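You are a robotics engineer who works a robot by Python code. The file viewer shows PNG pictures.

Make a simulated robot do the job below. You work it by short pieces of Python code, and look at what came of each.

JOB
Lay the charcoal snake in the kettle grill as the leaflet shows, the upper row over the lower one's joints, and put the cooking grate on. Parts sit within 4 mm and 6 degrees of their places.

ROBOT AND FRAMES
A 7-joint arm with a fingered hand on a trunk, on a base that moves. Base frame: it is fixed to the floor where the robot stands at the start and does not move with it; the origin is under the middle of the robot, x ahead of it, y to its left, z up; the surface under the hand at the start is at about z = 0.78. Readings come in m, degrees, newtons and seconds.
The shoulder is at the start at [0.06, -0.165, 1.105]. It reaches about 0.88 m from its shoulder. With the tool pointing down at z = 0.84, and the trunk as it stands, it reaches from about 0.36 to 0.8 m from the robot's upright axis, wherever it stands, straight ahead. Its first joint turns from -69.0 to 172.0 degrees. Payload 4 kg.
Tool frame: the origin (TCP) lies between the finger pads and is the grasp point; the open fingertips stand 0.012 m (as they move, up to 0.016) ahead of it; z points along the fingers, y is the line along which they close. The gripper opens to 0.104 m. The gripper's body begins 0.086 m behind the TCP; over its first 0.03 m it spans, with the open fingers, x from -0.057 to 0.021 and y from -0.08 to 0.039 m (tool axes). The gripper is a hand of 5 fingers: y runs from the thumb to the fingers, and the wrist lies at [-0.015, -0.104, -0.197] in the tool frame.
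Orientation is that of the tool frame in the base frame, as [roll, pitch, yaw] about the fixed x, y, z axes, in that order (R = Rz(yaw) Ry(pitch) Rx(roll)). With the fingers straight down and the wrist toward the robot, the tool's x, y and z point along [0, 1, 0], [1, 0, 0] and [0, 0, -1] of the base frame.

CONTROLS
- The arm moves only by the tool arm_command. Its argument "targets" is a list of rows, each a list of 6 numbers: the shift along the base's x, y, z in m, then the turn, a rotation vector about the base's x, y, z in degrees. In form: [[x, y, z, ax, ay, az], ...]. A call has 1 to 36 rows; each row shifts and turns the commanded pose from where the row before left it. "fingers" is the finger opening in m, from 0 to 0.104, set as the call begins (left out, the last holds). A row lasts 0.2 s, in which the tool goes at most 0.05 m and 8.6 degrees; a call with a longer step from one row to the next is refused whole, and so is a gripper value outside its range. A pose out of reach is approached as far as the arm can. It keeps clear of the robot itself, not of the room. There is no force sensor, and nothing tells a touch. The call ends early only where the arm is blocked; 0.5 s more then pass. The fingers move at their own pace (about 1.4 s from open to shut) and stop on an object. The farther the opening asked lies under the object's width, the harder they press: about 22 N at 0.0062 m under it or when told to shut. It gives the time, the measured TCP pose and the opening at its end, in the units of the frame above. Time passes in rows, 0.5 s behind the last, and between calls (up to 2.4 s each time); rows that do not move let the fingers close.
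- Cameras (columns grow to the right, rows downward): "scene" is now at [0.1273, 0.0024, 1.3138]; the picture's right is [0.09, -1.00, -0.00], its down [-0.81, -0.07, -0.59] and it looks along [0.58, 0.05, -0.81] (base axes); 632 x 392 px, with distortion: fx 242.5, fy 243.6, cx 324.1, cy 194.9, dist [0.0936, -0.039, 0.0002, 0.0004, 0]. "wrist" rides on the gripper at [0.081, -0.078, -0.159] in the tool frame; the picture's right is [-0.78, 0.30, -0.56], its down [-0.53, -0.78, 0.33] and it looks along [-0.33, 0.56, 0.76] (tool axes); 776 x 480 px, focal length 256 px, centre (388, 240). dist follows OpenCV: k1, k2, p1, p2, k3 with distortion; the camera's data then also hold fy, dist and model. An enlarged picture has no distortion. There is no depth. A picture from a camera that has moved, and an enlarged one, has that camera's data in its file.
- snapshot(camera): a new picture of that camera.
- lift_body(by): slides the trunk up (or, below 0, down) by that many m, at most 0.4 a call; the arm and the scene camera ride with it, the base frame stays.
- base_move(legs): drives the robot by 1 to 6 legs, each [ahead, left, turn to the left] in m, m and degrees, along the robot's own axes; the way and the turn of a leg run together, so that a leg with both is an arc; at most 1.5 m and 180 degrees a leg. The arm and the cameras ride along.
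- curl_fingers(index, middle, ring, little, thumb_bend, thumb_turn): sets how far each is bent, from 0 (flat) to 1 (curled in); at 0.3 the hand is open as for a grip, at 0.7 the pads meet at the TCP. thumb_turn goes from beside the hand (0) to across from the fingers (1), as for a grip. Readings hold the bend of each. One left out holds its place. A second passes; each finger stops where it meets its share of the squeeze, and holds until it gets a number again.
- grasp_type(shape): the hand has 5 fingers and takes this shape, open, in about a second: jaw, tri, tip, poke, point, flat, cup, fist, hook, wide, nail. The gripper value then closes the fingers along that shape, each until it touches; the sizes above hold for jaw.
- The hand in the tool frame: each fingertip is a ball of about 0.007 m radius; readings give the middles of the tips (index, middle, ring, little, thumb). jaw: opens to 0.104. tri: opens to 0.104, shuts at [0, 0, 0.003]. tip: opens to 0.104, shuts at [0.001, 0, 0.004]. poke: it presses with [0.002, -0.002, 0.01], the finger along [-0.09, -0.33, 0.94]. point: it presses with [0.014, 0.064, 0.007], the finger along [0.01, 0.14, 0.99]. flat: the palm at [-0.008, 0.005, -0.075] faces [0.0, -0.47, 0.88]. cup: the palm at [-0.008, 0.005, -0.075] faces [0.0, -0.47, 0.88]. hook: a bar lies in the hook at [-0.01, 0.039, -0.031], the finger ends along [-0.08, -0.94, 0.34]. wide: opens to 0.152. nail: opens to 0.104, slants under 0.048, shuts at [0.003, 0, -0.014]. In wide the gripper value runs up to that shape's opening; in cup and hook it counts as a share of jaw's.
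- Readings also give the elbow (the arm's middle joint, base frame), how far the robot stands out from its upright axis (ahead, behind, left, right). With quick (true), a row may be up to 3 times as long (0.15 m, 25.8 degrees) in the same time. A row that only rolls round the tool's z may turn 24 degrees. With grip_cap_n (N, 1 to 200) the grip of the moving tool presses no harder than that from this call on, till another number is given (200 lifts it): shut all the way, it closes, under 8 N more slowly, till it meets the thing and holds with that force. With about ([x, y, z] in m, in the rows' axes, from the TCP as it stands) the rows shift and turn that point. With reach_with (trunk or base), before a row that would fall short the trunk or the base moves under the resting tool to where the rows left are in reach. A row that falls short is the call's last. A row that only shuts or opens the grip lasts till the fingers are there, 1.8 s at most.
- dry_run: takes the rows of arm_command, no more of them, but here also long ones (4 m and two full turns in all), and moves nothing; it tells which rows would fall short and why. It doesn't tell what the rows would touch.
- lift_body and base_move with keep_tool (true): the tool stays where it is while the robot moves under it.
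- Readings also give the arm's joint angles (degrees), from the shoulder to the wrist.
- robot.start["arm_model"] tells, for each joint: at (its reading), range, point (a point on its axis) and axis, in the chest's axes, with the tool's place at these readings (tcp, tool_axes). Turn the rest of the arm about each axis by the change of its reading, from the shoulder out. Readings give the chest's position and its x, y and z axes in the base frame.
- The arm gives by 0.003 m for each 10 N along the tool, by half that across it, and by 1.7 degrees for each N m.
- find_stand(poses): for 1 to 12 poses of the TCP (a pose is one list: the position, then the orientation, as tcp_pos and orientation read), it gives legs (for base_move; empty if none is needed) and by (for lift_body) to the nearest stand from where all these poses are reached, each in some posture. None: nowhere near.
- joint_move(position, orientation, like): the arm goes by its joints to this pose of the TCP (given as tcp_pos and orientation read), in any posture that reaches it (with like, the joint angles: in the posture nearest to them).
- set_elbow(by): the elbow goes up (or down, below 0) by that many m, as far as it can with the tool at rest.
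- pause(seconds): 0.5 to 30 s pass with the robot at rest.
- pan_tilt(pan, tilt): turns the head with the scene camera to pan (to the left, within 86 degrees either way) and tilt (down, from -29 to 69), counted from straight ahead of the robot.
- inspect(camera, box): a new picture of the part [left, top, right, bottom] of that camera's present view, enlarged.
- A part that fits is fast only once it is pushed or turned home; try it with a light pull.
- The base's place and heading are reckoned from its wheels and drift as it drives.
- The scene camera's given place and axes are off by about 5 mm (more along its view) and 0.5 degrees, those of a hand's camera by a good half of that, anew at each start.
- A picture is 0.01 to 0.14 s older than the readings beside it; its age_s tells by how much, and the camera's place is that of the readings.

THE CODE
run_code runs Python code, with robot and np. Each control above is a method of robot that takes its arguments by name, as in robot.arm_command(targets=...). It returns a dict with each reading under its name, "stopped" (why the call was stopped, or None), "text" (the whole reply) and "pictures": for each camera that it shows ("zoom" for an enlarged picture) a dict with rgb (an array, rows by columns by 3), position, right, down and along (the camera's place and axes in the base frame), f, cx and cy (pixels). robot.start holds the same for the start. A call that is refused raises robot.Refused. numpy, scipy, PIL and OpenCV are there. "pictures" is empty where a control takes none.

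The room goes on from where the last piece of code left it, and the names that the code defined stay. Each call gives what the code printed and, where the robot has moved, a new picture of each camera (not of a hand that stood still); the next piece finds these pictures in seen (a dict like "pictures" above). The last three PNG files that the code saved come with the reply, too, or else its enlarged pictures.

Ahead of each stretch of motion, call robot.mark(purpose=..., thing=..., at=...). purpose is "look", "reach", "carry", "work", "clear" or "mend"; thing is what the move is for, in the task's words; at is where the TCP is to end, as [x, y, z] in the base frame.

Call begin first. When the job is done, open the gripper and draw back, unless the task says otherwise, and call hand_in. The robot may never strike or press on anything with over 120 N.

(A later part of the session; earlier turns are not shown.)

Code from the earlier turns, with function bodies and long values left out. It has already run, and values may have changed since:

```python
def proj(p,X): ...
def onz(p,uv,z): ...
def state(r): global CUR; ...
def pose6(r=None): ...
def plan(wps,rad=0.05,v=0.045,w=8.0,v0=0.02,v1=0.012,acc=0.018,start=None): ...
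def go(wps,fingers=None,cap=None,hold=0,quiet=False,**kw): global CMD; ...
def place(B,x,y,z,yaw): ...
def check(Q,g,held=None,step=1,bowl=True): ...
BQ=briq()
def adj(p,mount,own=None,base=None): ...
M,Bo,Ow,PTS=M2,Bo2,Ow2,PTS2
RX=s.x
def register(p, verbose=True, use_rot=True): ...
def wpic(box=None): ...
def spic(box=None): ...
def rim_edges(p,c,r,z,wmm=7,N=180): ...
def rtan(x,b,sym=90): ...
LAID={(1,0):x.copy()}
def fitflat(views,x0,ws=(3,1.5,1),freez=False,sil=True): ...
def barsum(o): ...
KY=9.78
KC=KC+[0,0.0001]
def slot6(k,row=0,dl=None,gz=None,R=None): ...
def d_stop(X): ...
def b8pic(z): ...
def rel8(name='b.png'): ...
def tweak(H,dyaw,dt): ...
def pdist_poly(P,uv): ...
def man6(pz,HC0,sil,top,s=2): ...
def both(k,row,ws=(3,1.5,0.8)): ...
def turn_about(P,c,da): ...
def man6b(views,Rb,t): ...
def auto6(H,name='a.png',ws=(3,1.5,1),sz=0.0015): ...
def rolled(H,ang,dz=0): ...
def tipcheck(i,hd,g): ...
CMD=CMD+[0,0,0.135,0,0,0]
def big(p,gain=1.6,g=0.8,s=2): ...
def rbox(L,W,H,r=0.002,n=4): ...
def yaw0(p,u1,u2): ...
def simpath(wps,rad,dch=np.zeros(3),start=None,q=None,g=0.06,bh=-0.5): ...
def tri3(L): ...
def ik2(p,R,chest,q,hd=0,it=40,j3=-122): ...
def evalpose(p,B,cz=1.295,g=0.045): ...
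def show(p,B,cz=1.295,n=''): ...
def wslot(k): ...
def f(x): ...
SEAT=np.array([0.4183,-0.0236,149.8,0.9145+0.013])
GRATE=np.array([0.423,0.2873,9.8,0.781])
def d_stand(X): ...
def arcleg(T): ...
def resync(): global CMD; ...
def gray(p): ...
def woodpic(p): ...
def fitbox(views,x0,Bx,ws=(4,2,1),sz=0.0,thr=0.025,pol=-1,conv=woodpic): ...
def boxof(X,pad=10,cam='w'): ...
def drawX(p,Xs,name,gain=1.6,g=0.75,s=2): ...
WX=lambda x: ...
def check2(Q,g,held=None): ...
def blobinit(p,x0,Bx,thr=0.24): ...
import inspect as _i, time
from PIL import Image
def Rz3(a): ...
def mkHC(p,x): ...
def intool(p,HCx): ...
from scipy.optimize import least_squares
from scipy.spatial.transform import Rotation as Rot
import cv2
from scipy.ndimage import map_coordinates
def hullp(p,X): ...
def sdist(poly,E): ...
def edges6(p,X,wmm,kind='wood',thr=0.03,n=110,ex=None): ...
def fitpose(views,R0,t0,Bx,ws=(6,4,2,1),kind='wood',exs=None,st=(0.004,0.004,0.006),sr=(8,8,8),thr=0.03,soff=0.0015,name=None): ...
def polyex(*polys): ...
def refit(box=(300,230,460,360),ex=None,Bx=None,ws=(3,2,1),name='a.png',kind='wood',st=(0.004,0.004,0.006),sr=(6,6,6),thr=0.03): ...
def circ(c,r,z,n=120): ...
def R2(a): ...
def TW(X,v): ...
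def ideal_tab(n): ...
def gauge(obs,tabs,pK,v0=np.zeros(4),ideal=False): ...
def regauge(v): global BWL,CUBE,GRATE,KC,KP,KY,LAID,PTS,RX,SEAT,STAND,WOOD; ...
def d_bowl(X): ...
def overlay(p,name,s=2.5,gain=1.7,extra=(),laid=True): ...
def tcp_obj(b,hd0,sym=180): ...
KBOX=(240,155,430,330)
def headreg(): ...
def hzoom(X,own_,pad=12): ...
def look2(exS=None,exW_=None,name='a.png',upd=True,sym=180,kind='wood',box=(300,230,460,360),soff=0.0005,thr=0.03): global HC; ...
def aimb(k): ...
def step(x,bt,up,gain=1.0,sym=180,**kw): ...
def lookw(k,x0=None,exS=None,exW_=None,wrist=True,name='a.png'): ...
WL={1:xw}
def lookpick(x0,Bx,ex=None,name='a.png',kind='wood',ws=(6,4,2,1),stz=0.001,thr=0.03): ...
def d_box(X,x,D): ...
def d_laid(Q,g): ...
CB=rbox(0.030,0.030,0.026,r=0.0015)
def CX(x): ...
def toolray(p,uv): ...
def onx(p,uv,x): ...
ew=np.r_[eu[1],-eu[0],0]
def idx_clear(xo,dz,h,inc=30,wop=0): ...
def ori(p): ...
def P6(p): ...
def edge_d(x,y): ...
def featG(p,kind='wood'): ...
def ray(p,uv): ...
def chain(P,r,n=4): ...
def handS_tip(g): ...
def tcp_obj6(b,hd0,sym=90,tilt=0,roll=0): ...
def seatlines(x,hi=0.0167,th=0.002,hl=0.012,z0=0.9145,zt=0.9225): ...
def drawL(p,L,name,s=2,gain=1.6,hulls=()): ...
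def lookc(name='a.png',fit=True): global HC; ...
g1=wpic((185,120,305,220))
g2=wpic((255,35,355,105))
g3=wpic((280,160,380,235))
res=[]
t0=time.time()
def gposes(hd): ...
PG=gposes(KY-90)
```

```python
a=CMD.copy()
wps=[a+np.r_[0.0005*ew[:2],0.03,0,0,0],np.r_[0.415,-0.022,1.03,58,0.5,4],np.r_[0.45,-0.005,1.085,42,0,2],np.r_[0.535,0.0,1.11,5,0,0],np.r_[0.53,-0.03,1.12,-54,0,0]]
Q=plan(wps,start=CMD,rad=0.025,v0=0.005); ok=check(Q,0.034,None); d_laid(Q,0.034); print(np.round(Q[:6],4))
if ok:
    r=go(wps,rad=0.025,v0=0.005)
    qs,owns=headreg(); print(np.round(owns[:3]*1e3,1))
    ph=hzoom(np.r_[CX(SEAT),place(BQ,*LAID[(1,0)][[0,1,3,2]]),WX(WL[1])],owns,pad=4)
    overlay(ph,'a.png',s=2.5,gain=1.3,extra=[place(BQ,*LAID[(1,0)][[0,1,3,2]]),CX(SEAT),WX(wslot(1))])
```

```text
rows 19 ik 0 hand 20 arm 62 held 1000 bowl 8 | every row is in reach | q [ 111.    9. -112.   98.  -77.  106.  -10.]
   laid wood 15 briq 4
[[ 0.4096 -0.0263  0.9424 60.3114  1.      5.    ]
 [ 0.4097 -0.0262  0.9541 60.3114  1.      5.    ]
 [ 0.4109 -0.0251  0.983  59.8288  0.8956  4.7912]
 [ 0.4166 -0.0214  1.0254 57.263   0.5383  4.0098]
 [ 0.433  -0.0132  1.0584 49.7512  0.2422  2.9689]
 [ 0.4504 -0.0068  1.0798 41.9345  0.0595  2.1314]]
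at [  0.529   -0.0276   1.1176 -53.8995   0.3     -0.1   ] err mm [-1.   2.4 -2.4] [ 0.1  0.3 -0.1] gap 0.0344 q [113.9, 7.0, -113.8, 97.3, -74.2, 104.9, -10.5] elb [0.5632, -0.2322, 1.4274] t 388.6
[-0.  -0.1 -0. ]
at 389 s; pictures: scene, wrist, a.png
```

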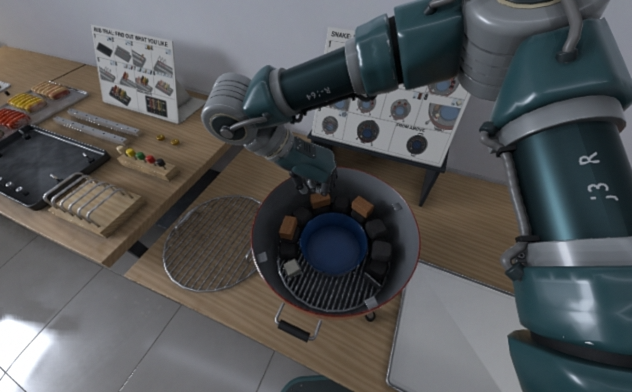

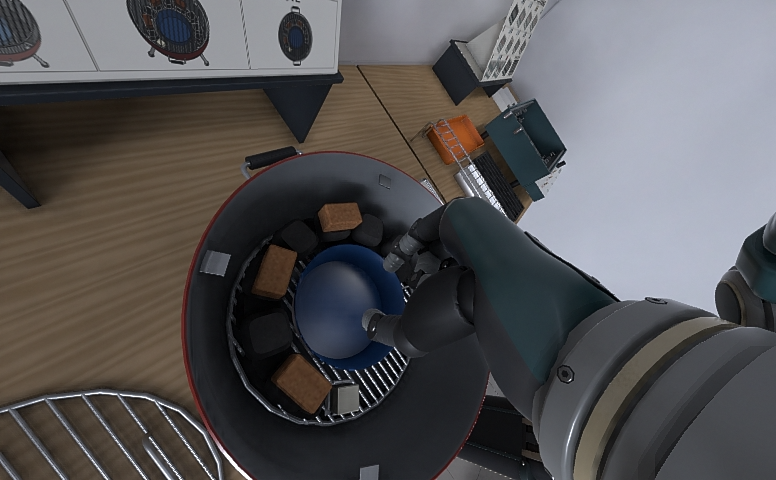

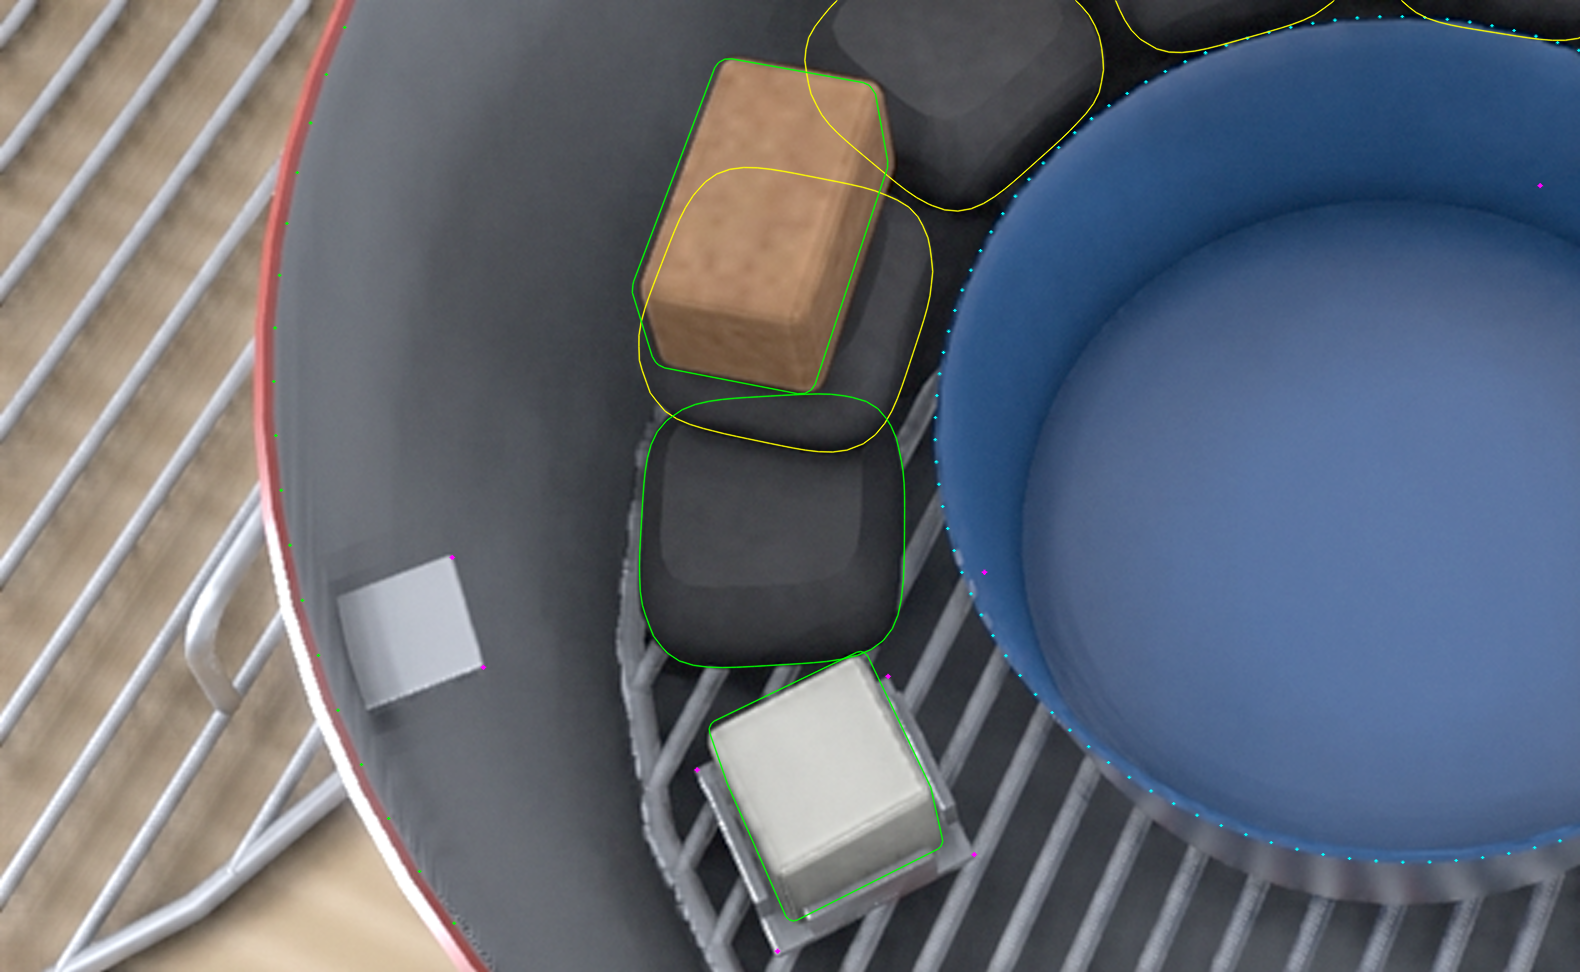

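```python
for k in (2,4,6,7):
    x=LAID[(k,1)]; X=place(BQ,x[0],x[1],x[3],x[2]); xf=fitflat([hzoom(X,owns,pad=10)],x,ws=(3,2,1))
    print('U',k,rtan(xf,slot6(k,1)[0]))
for k in (1,8):
    x=LAID[(k,0)]; X=place(BQ,x[0],x[1],x[3],x[2]); xf=fitflat([hzoom(X,owns,pad=10)],x,ws=(3,2,1))
    print('B',k,rtan(xf,slot6(k,0)[0]))
for k in (1,5): lookw(k,name=None)
lookw(3,exS=False,name=None)
q,own=register(wpic((170,140,520,480)),verbose=False)
R_,t_=fitpose([adj(wpic(boxof(CX(SEAT),pad=10)),M['w'],own),hzoom(CX(SEAT),owns)],Rz3(SEAT[2]),SEAT[[0,1,3]],CB,ws=(2,1),kind='cream',name='c.png',st=(0.003,0.003,0.003),sr=(3,3,5),soff=0.0005)
print('cube',rtan(np.r_[t_[:2],np.degrees(np.arctan2(R_[1,0],R_[0,0])),t_[2]],SEAT),'tilt',np.degrees(np.arccos(R_[2,2])))
p=wpic((255,0,335,75)); Image.fromarray(p['rgb']).resize((1552,960),Image.LANCZOS).save('a.png')
overlay(adj(spic(KBOX),M['s'],owns),'b.png',extra=[WX(wslot(k)) for k in (1,3,5)]+[CX(SEAT)],gain=1.5)
```

```text
U 2 radial -1.2, along snake -0.1, yaw -0.5, z 0.0
U 4 radial -0.6, along snake -0.1, yaw 1.0, z 0.0
U 6 radial 0.2, along snake -0.8, yaw 0.3, z 0.0
U 7 radial 2.1, along snake -0.2, yaw -1.3, z 0.0
B 1 radial 0.3, along snake -0.1, yaw -0.2, z 0.0
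B 8 radial 1.6, along snake -0.1, yaw -2.2, z 0.0
fitpose [ 0.5 -1.   0.9  0.4 -0.8  0.2 -0.3 -0.8  0.6] n [110, 110] med [0.08, 0.29]
wood 1 radial -1.2, along snake 0.1, yaw 0.2, z 0.9 tilt 0.9
fitpose [-0.9  1.5  0.8 -0.1  1.4 -0.8 -0.6 -0.5  0.5] n [110, 110] med [0.06, 0.18]
wood 5 radial -1.2, along snake -1.3, yaw -0.8, z 0.8 tilt 1.4
fitpose [ 0.  -1.1  1.   1.9  1.2  0.2] n [110] med [0.13]
wood 3 radial -0.8, along snake 0.8, yaw 0.2, z 1.0 tilt 2.2
fitpose [-1.4 -1.  -0.8 -1.5  0.2  1.5  0.6  0.6  0.1] n [99, 91] med [0.14, 0.11]
cube radial 0.7, along snake -1.6, yaw 1.5, z -0.8 tilt 1.547058653007889
at 389 s; pictures: c.png, a.png, b.png
```

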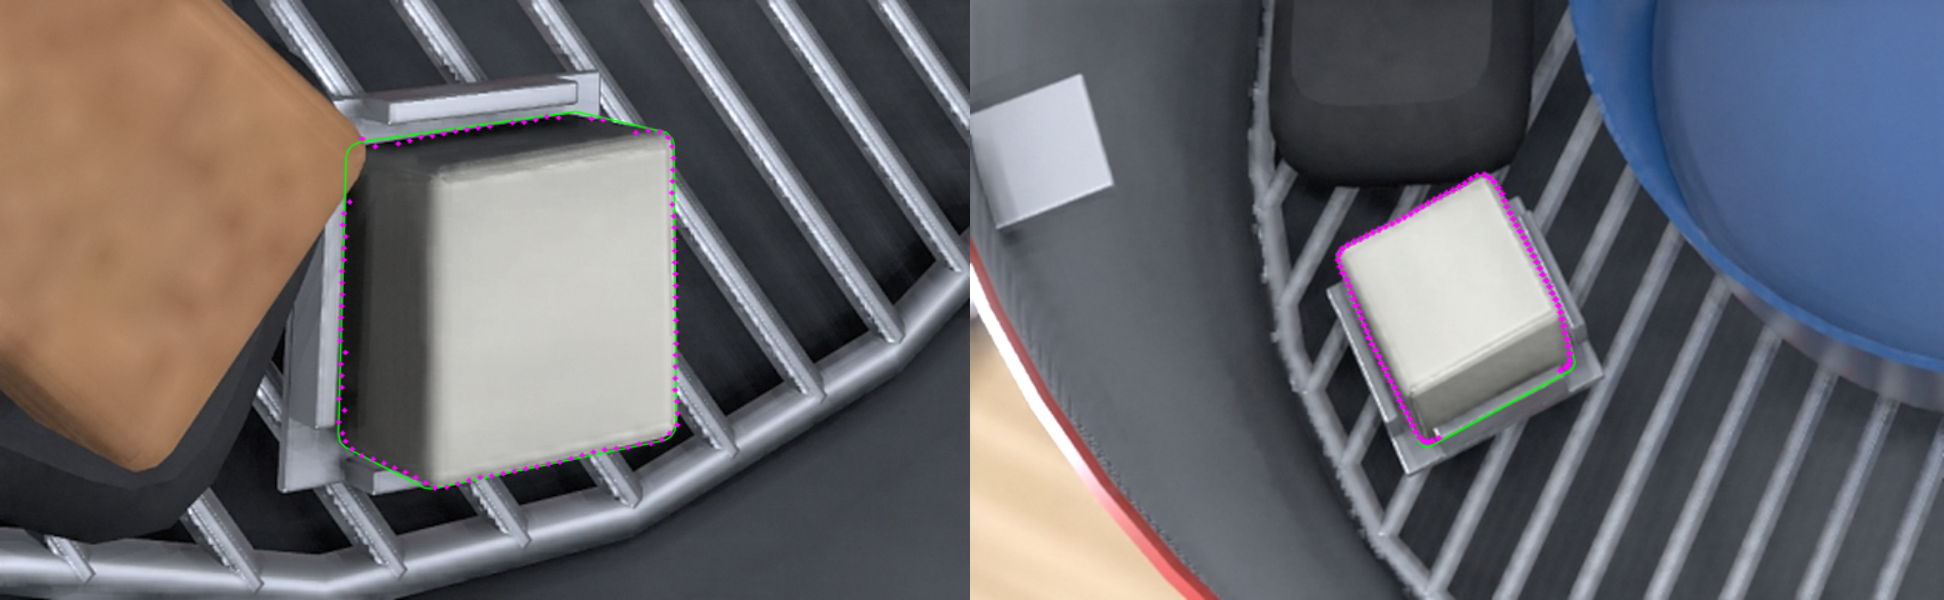

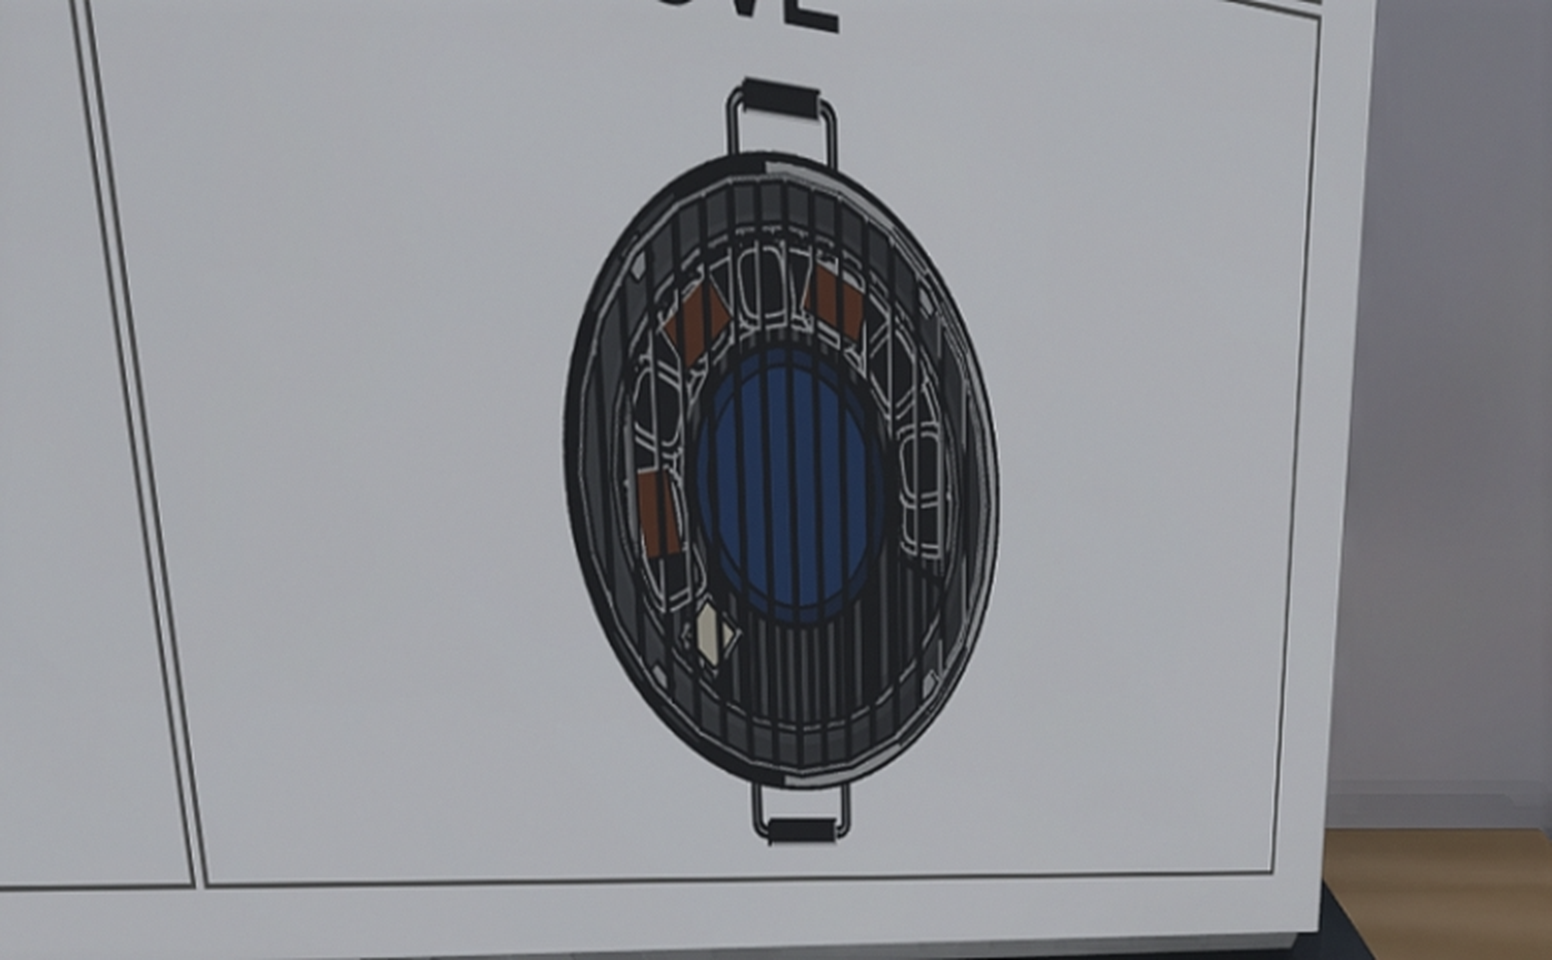

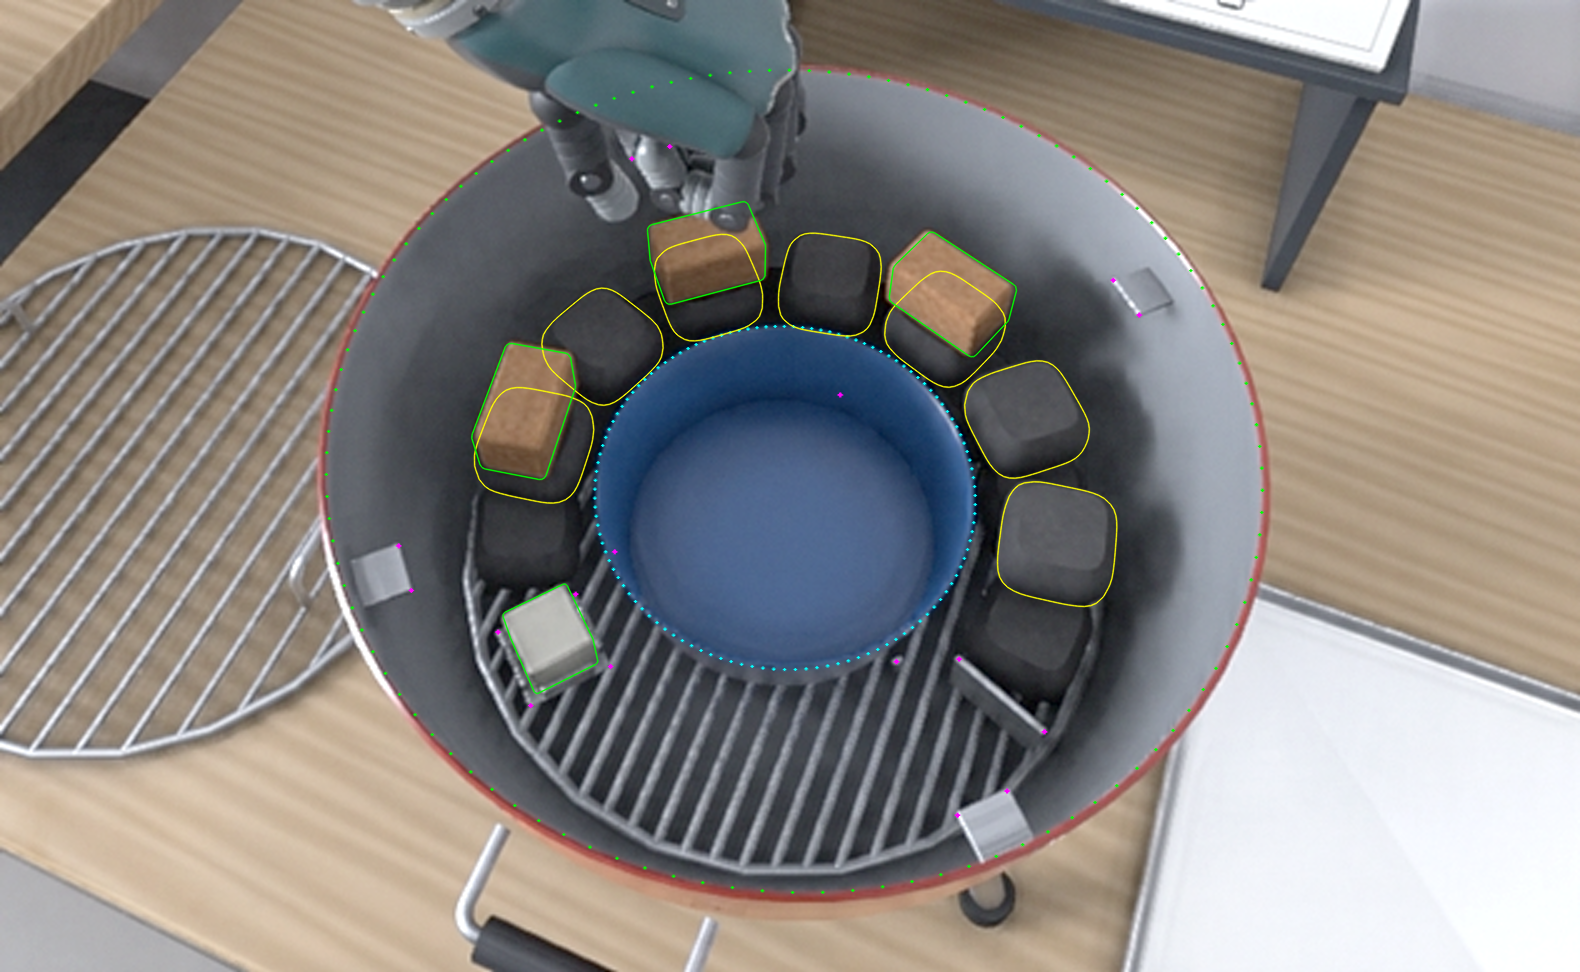

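```python
GS=(-0.02,0.23,8.)
leg=arcleg(GS); print(leg)
robot.mark(purpose='reach',thing='cooking grate',at=[0.425,0.285,0.788])
r=state(robot.base_move(legs=[[float(v) for v in leg]]))
print(r['stopped'],r['robot x, y, heading'],pose6(CUR),CUR['clock'],CUR['chest position'])
resync()
```

```text
[0.02956441087043787, 0.5453800182938822, -26.5]
None [-0.0173, 0.2176, 8.1] [  0.4421   0.2806   1.118  -79.9995   0.3     -0.1   ] 392.1 [-0.0118, 0.2159, 1.2974]
at 392 s; pictures: scene, wrist
```

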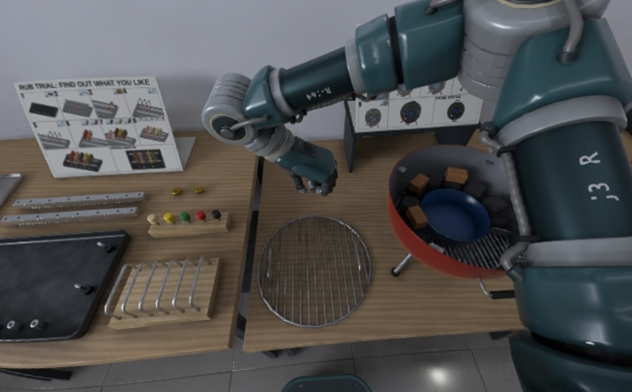

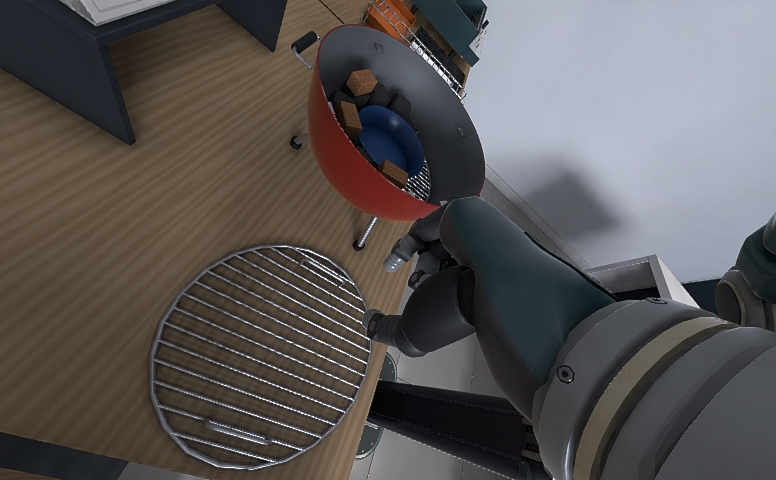

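```python
def grate_lines(Rv=0.173,sp=0.022,zb=0.001,handles=True):
    a=np.radians(np.arange(25)*15.); L=[]
    V=np.c_[Rv*np.cos(a),Rv*np.sin(a),np.zeros(25)]
    for i in range(24): L.append((V[i],V[i+1],0.003))
    for k in range(-7,8):
        h=np.sqrt(Rv**2-(k*sp)**2); L.append((np.r_[-h,k*sp,zb],np.r_[h,k*sp,zb],0.002))
    if handles:
        for s in (-1,1):
            y=s*6*sp; P_=[(-0.045,y,zb),(-0.045,y,0.034),(0.045,y,0.034),(0.045,y,zb)]
            for i in range(3): L.append((np.array(P_[i]),np.array(P_[i+1]),0.003))
    return L
def gworld(L,R_,t_): return [np.array([R_@a+t_,R_@b_+t_]) for a,b_,_ in L]
def drawG(p,R_,t_,name,s=2,gain=1.3,L=None,pts=None):
    W=gworld(L or grate_lines(),R_,t_); W2=[]
    for X in W:
        X=X[0]+np.linspace(0,1,20)[:,None]*(X[1]-X[0]); X=X[(X-p['position'])@p['along']>0.04]
        if len(X)>1: W2.append(X)
    drawL(p,W2,name,s=s,gain=gain)
gw=wpic((140,235,385,478)); gs=spic((245,205,385,335))
drawG(gw,Rz3(GRATE[2]),GRATE[[0,1,3]],'a.png'); drawG(gs,Rz3(GRATE[2]),GRATE[[0,1,3]],'b.png',s=2.5)
kw_=wpic((295,15,495,225)); overlay(kw_,'c.png',s=2,laid=False,extra=[WX(WL[k]) for k in WL])
```

```text
at 392 s; pictures: a.png, b.png, c.png
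```

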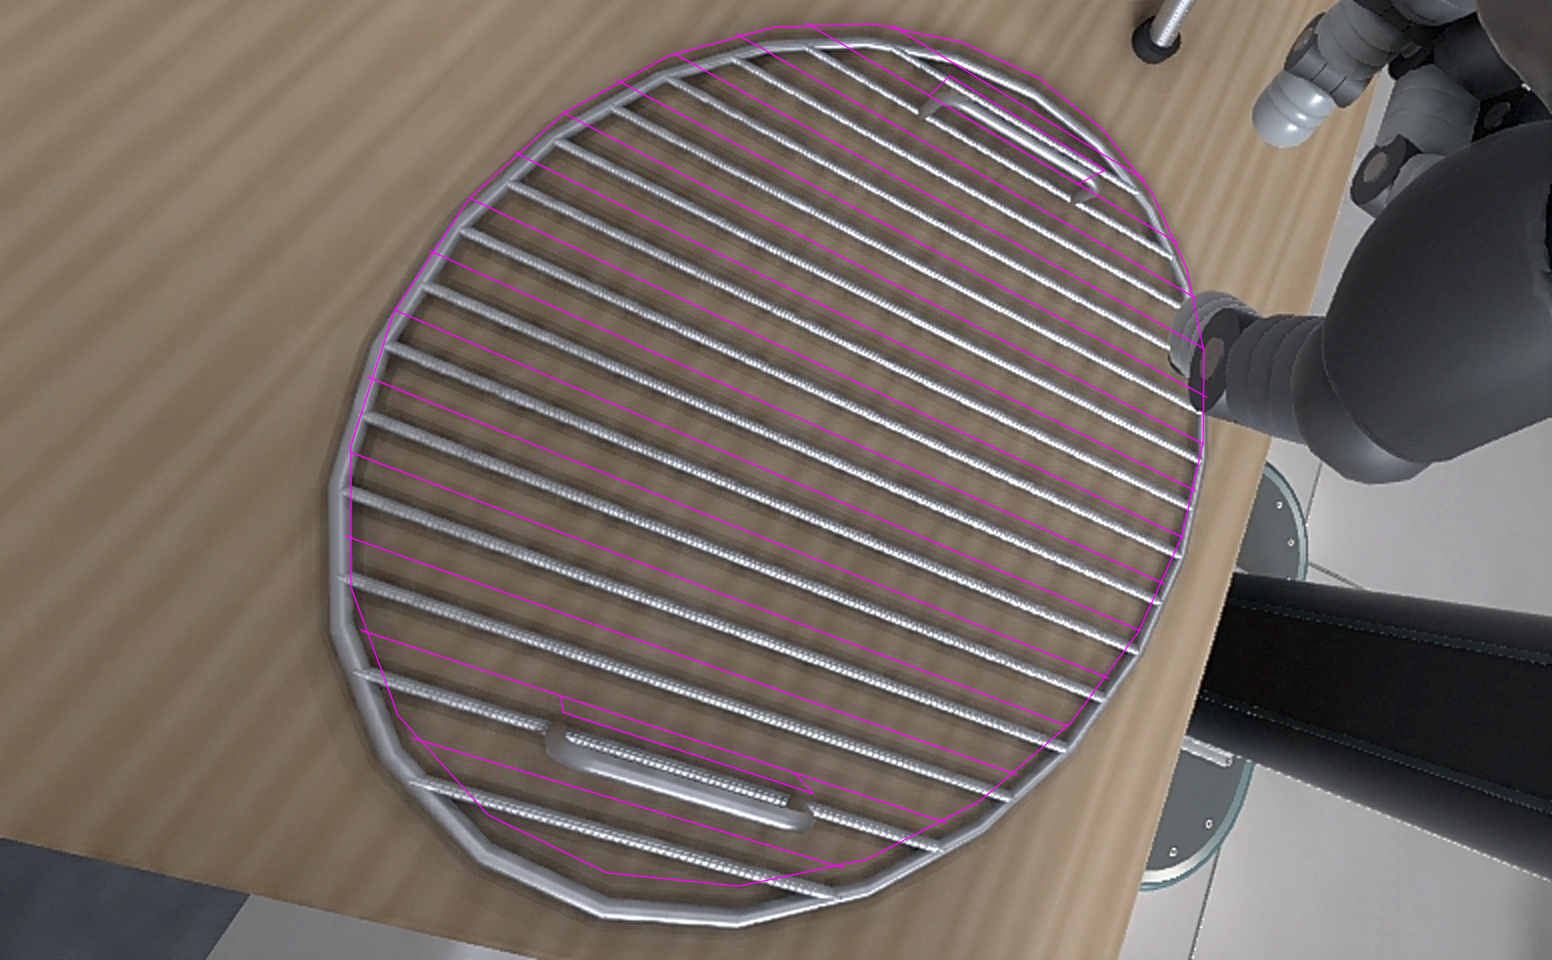

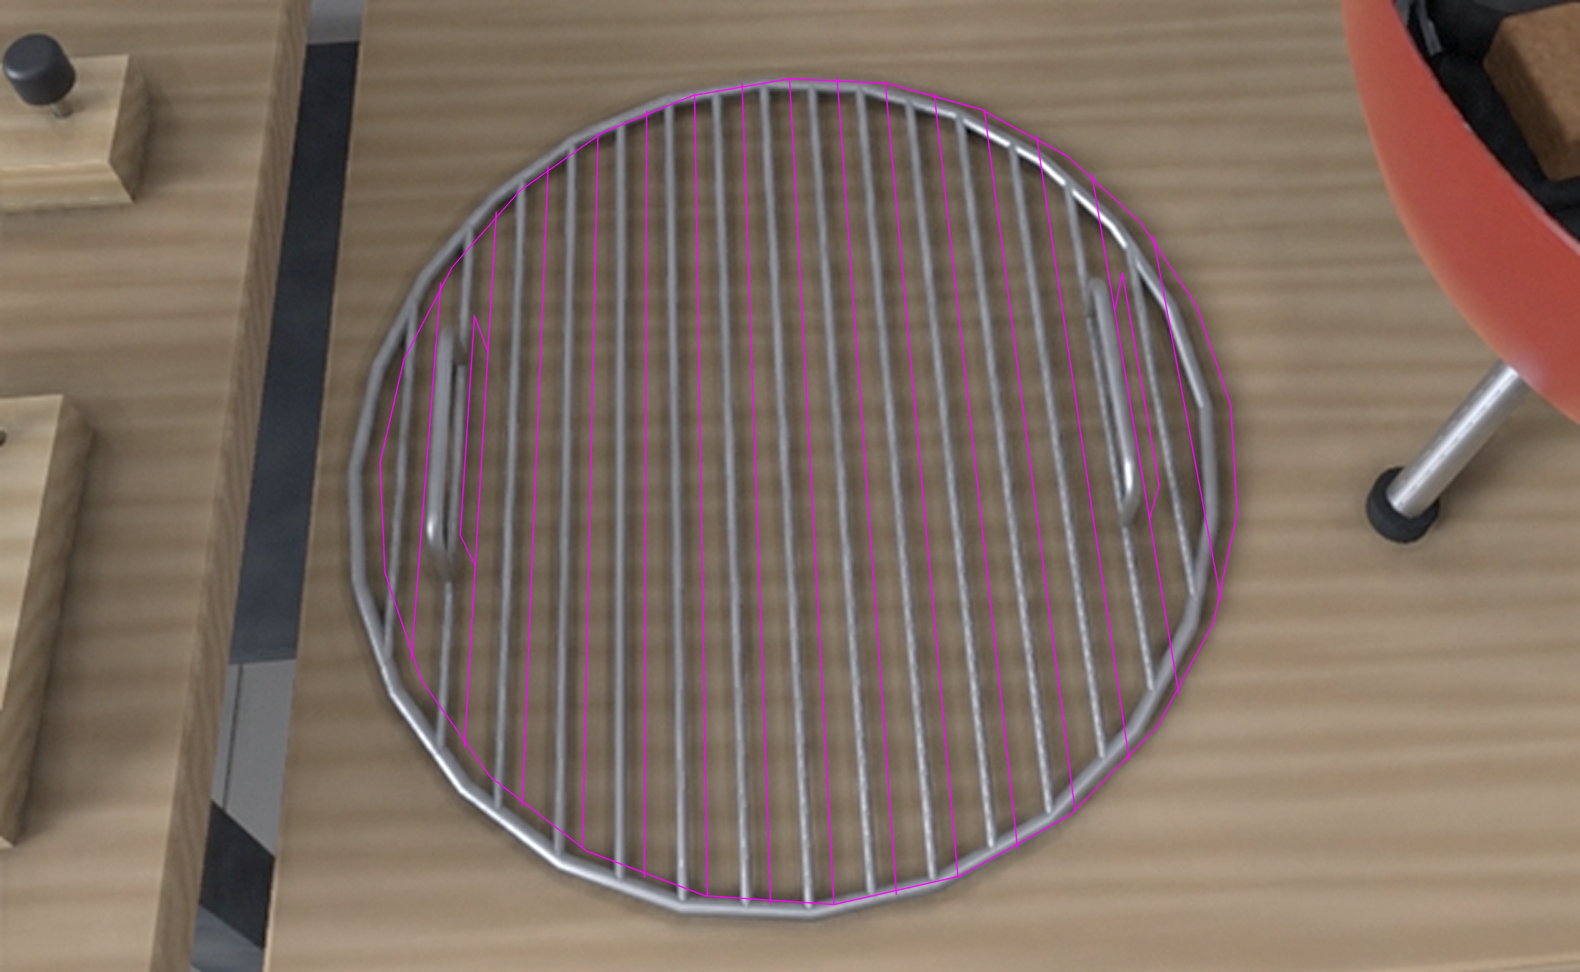

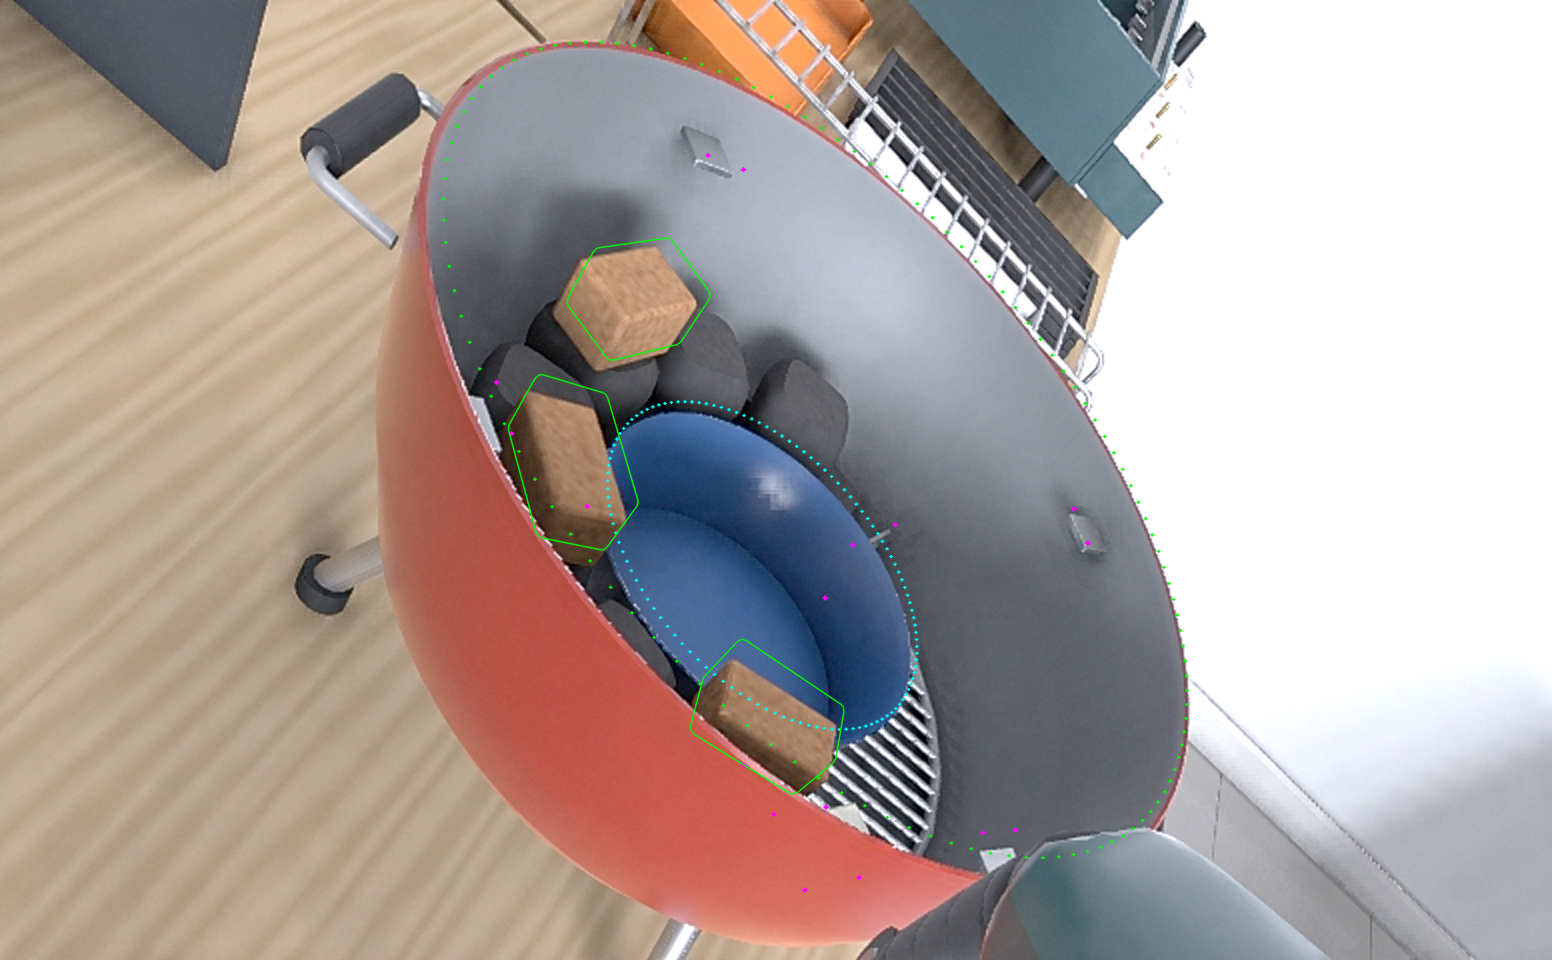

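```python
def greyF(p):
    if '_Fg' not in p:
        I=cv2.GaussianBlur(p['rgb'].astype(np.float32),(0,0),0.6)
        p['_Fg']=np.clip(np.log((I[...,2]+6)/(I[...,0]+6)),-0.25,0.0)
    return p['_Fg']
def ridges(p,L,R_,t_,wmm,step=0.008,thr=0.07,ex=None,F=None,sel=None):
    G=greyF(p) if F is None else F; H,W_=G.shape; out=[]
    for li,(a,b_,rad) in enumerate(L):
        if sel is not None and li not in sel: continue
        n=max(int(np.linalg.norm(b_-a)/step),2); ss=(np.arange(n)+.5)/n
        if li>=24: ss=ss[(ss*np.linalg.norm(b_-a)>0.015)&((1-ss)*np.linalg.norm(b_-a)>0.015)]
        if len(ss)==0: continue
        Pm=a+ss[:,None]*(b_-a); X=Pm@R_.T+t_; dv=R_@(b_-a)/np.linalg.norm(b_-a)
        dep=(X-p['position'])@p['along']
        for pm,x_,d_ in zip(Pm,X,dep):
            if d_<0.05: continue
            u=proj(p,np.array([x_,x_+0.001*dv])); 
            if not(8<u[0,0]<W_-8 and 8<u[0,1]<H-8): continue
            if ex is not None and ex(u[0]): continue
            T_=u[1]-u[0]; T_/=np.linalg.norm(T_); N_=np.r_[T_[1],-T_[0]]
            e3=np.cross(dv,x_-p['position']); e3/=np.linalg.norm(e3)
            ppm=abs((proj(p,(x_+0.001*e3)[None])[0]-u[0])@N_); hw=rad*1e3*ppm
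            ts=np.arange(-wmm*ppm-2*hw-2,wmm*ppm+2*hw+2,0.25)
            pts=u[0]+ts[:,None,None]*N_+np.arange(-2,3)[None,:,None]*T_
            v=map_coordinates(G,[pts[...,1],pts[...,0]],order=1,mode='nearest').mean(1)
            k=int(hw*4); ker=np.r_[-np.ones(k)/(2*k),np.ones(2*k+1)/(2*k+1),-np.ones(k)/(2*k)]
            c=np.convolve(v,ker,'same'); m=abs(ts)<=wmm*ppm; c[~m]=-9; i=np.argmax(c)
            if c[i]<thr or c[i-1]<-8 or c[i+1]<-8: continue
            lft=v[i-2*k:i-k].mean(); rgt=v[i+k+1:i+2*k+1].mean(); mid=v[i-k:i+k+1].mean()
            if min(mid-lft,mid-rgt)<0.6*thr: continue
            out.append((li,u[0]+ts[i]*N_,ppm))
    return out
def fitgrate(views,R0,t0,ws=(6,3,1.5),exs=None,shape=False,sr=(0.3,0.3,3),st=(0.02,0.02,0.003),soff=0.003,Rv=None,sp=None,Fs=None,thr=0.07,sel=None):
    nv=len(views); v=np.zeros(8+3*(nv-1)); exs=exs or [None]*nv; Rv=Rv or GRV; sp=sp or GSP
    def RT(v,i): return Rot.from_rotvec(np.radians(v[3:6])).as_matrix()@R0, t0+v[:3]*1e-3+(0 if i==0 else v[5+3*i:8+3*i]*1e-3)
    LL=lambda v: grate_lines(Rv+v[6]*1e-3,sp+v[7]*1e-4,handles=False)
    for w_ in ws:
        ob=[ridges(p,LL(v),*RT(v,i),w_,ex=exs[i],F=None if Fs is None else Fs[i],thr=thr,sel=sel) for i,p in enumerate(views)]
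        ob=[(np.array([o[0] for o in O]),ray(p,np.array([o[1] for o in O]))) for O,p in zip(ob,views)]
        def res(v):
            L=LL(v); A=np.array([l[0] for l in L]); Bq=np.array([l[1] for l in L]); r_=[]
            for i,p in enumerate(views):
                R_,t_=RT(v,i); li,d=ob[i]; a=A[li]@R_.T+t_; dv=(Bq[li]-A[li])@R_.T
                n=np.cross(d,dv); n/=np.linalg.norm(n,axis=1)[:,None]; r_.append(((a-p['position'])*n).sum(1)*1e3)
            return r_
        def f(v):
            e=np.concatenate(res(v))/(0.15*max(w_,2))
            return np.r_[np.sign(e)*np.sqrt(np.log1p(e*e))*0.5,v[:3]*1e-3/np.array(st),v[3:6]/np.array(sr),v[6:8]/(3. if shape else 0.001),v[8:]*1e-3/soff]
        v=least_squares(f,v).x
    print('grate fit',np.round(v,2),'n',[len(r_) for r_ in res(v)],'med',[round(float(np.median(abs(r_))),2) for r_ in res(v)])
    R_,t_=RT(v,0); return R_,t_,v
GRV=0.173; GSP=0.022
Rg,tg,v=fitgrate([gw,gs],Rz3(GRATE[2]),GRATE[[0,1,3]]+[-0.003,0.010,0],shape=True)
print(tg,np.degrees(np.arctan2(Rg[1,0],Rg[0,0])))
R1_,t1_,v1=fitgrate([gw],Rg,tg,ws=(2,1.5),shape=True,st=(0.01,0.01,0.0002))
drawG(gw,Rg,tg,'a.png',L=grate_lines(GRV+v[6]*1e-3,GSP+v[7]*1e-4))
```

```text
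grate fit [-1.7  -1.2   0.36  0.02 -0.12  0.55 -0.61 -0.6   0.43  0.8   0.63] n [525, 541] med [0.08, 0.08]
[0.42   0.2936 0.7814] 9.672312139865724
grate fit [ 0.09  0.03 -0.   -0.1   0.08 -0.02 -0.67 -0.62] n [525] med [0.07]
at 392 s; pictures: a.png
```

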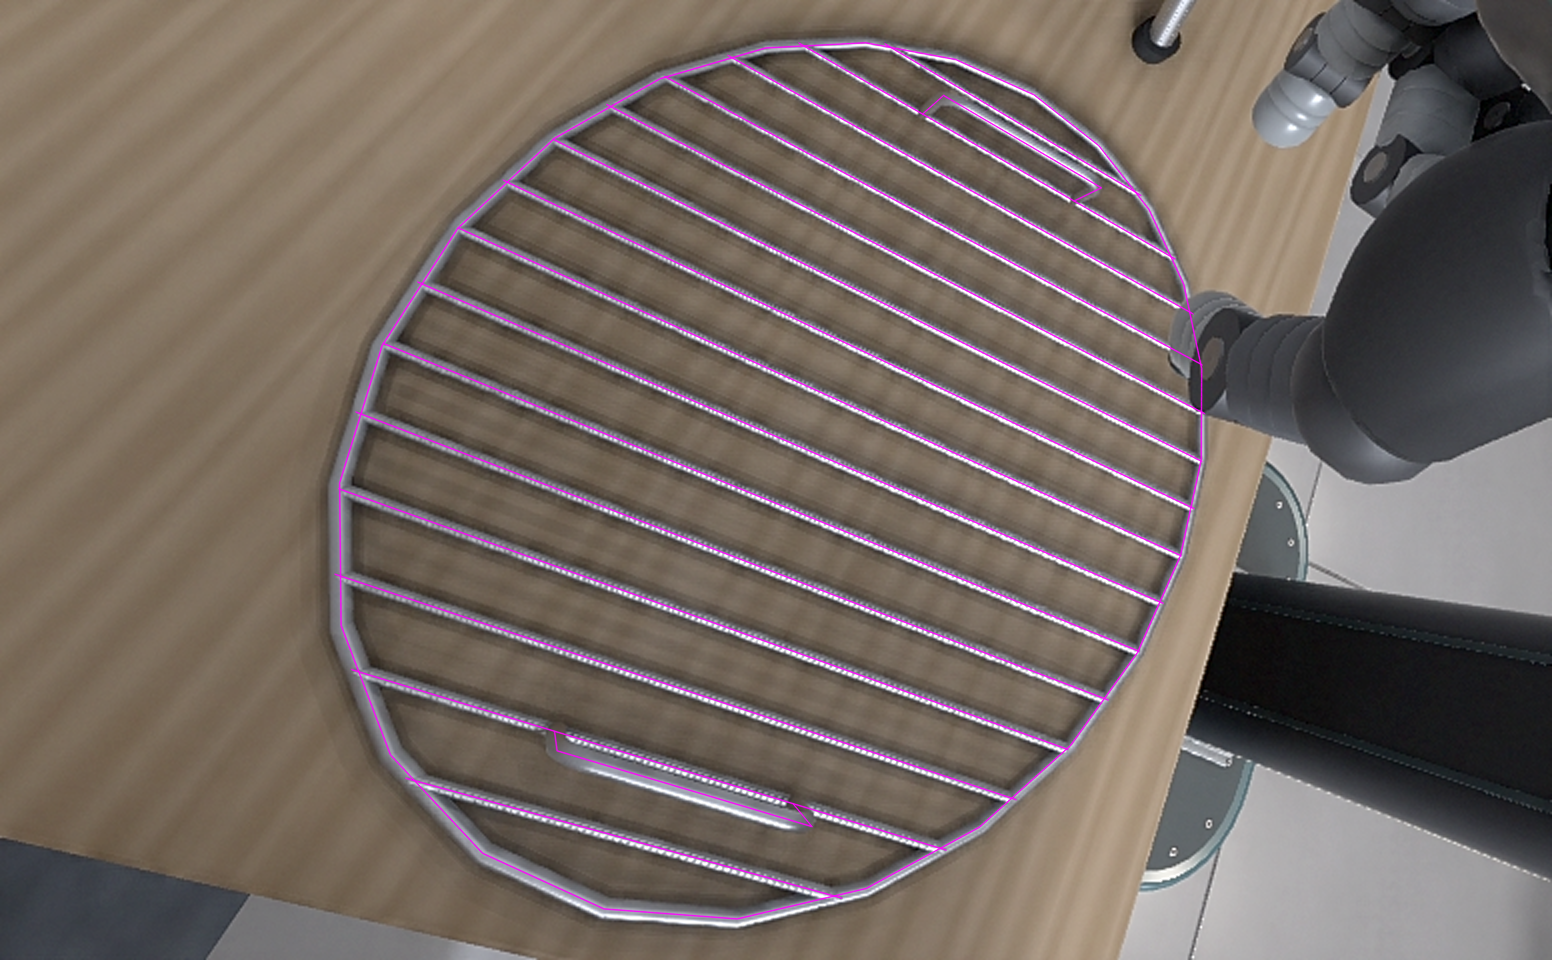

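```python
Rg,tg,v=fitgrate([gw,gs],Rg,tg,ws=(2,1.5),st=(0.01,0.01,0.005))
yg=np.degrees(np.arctan2(Rg[1,0],Rg[0,0])); print(tg,yg)
ks=spic((380,135,530,285))
dy=yg-GRATE[2]; d0=tg[:2]-(R2(dy)@(GRATE[:2]-KC)+KC); v0=np.r_[d0*1e3,dy,0]; print(v0)
def gauge_rim(views,v0):
    v=v0.copy()
    for it,wm in enumerate((8,4,3)):
        c=TW(np.r_[RX[:2],RX[3]],v); Es=[rim_edges(p,c[:2],RX[2],c[2],wmm=wm) for p in views]
        def f(u):
            c=TW(np.r_[RX[:2],RX[3]],np.r_[u[:2],v[2],u[2]]); r_=[]
            for p,E in zip(views,Es):
                Y=onz(p,E,c[2]); e=(np.linalg.norm(Y[:,:2]-c[:2],axis=1)-RX[2])*1e3/0.6; r_.append(np.sign(e)*np.sqrt(np.log1p(e*e)))
            return np.r_[np.concatenate(r_),u[2]/2]
        u=least_squares(f,v[[0,1,3]]).x; v[[0,1,3]]=u
    print('rim gauge',np.round(v,2),[len(E) for E in Es]); return v
vw=gauge_rim([kw_],v0); vs=gauge_rim([ks],v0); vb=gauge_rim([kw_,ks],v0)
def T4(x,v): x=np.array(x,float); x[:2]=TW(x[:2],v[:3]); x[2]+=v[2]; return x
WL={k:T4(x,vb) for k,x in WL.items()}
regauge(vb); GRATE=np.r_[tg[:2],yg,tg[2]]
eu=np.r_[np.cos(np.radians(SEAT[2])),np.sin(np.radians(SEAT[2])),0]; ew=np.r_[eu[1],-eu[0],0]
print(KC,KY,GRATE)
overlay(kw_,'a.png',s=2,laid=False,extra=[WX(WL[k]) for k in WL]); overlay(ks,'b.png',s=2.5,laid=False,extra=[WX(WL[k]) for k in WL])
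```

```text
grate fit [-0.26 -0.25 -1.52 -0.01  0.02 -0.   -0.    0.    1.65  1.25 -0.05] n [524, 540] med [0.08, 0.08]
[0.4197 0.2933 0.7798] 9.671940700146271
[-1.3939  9.455   0.5519  0.    ]
rim gauge [-1.06 10.42  0.55  0.48] [118]
rim gauge [ 0.84 10.33  0.55 -1.63] [111]
rim gauge [-1.03 10.57  0.55  0.5 ] [118, 110]
[ 0.5149 -0.075 ] 9.65194070014627 [0.4197 0.2933 9.6719 0.7798]
at 392 s; pictures: a.png, b.png
```

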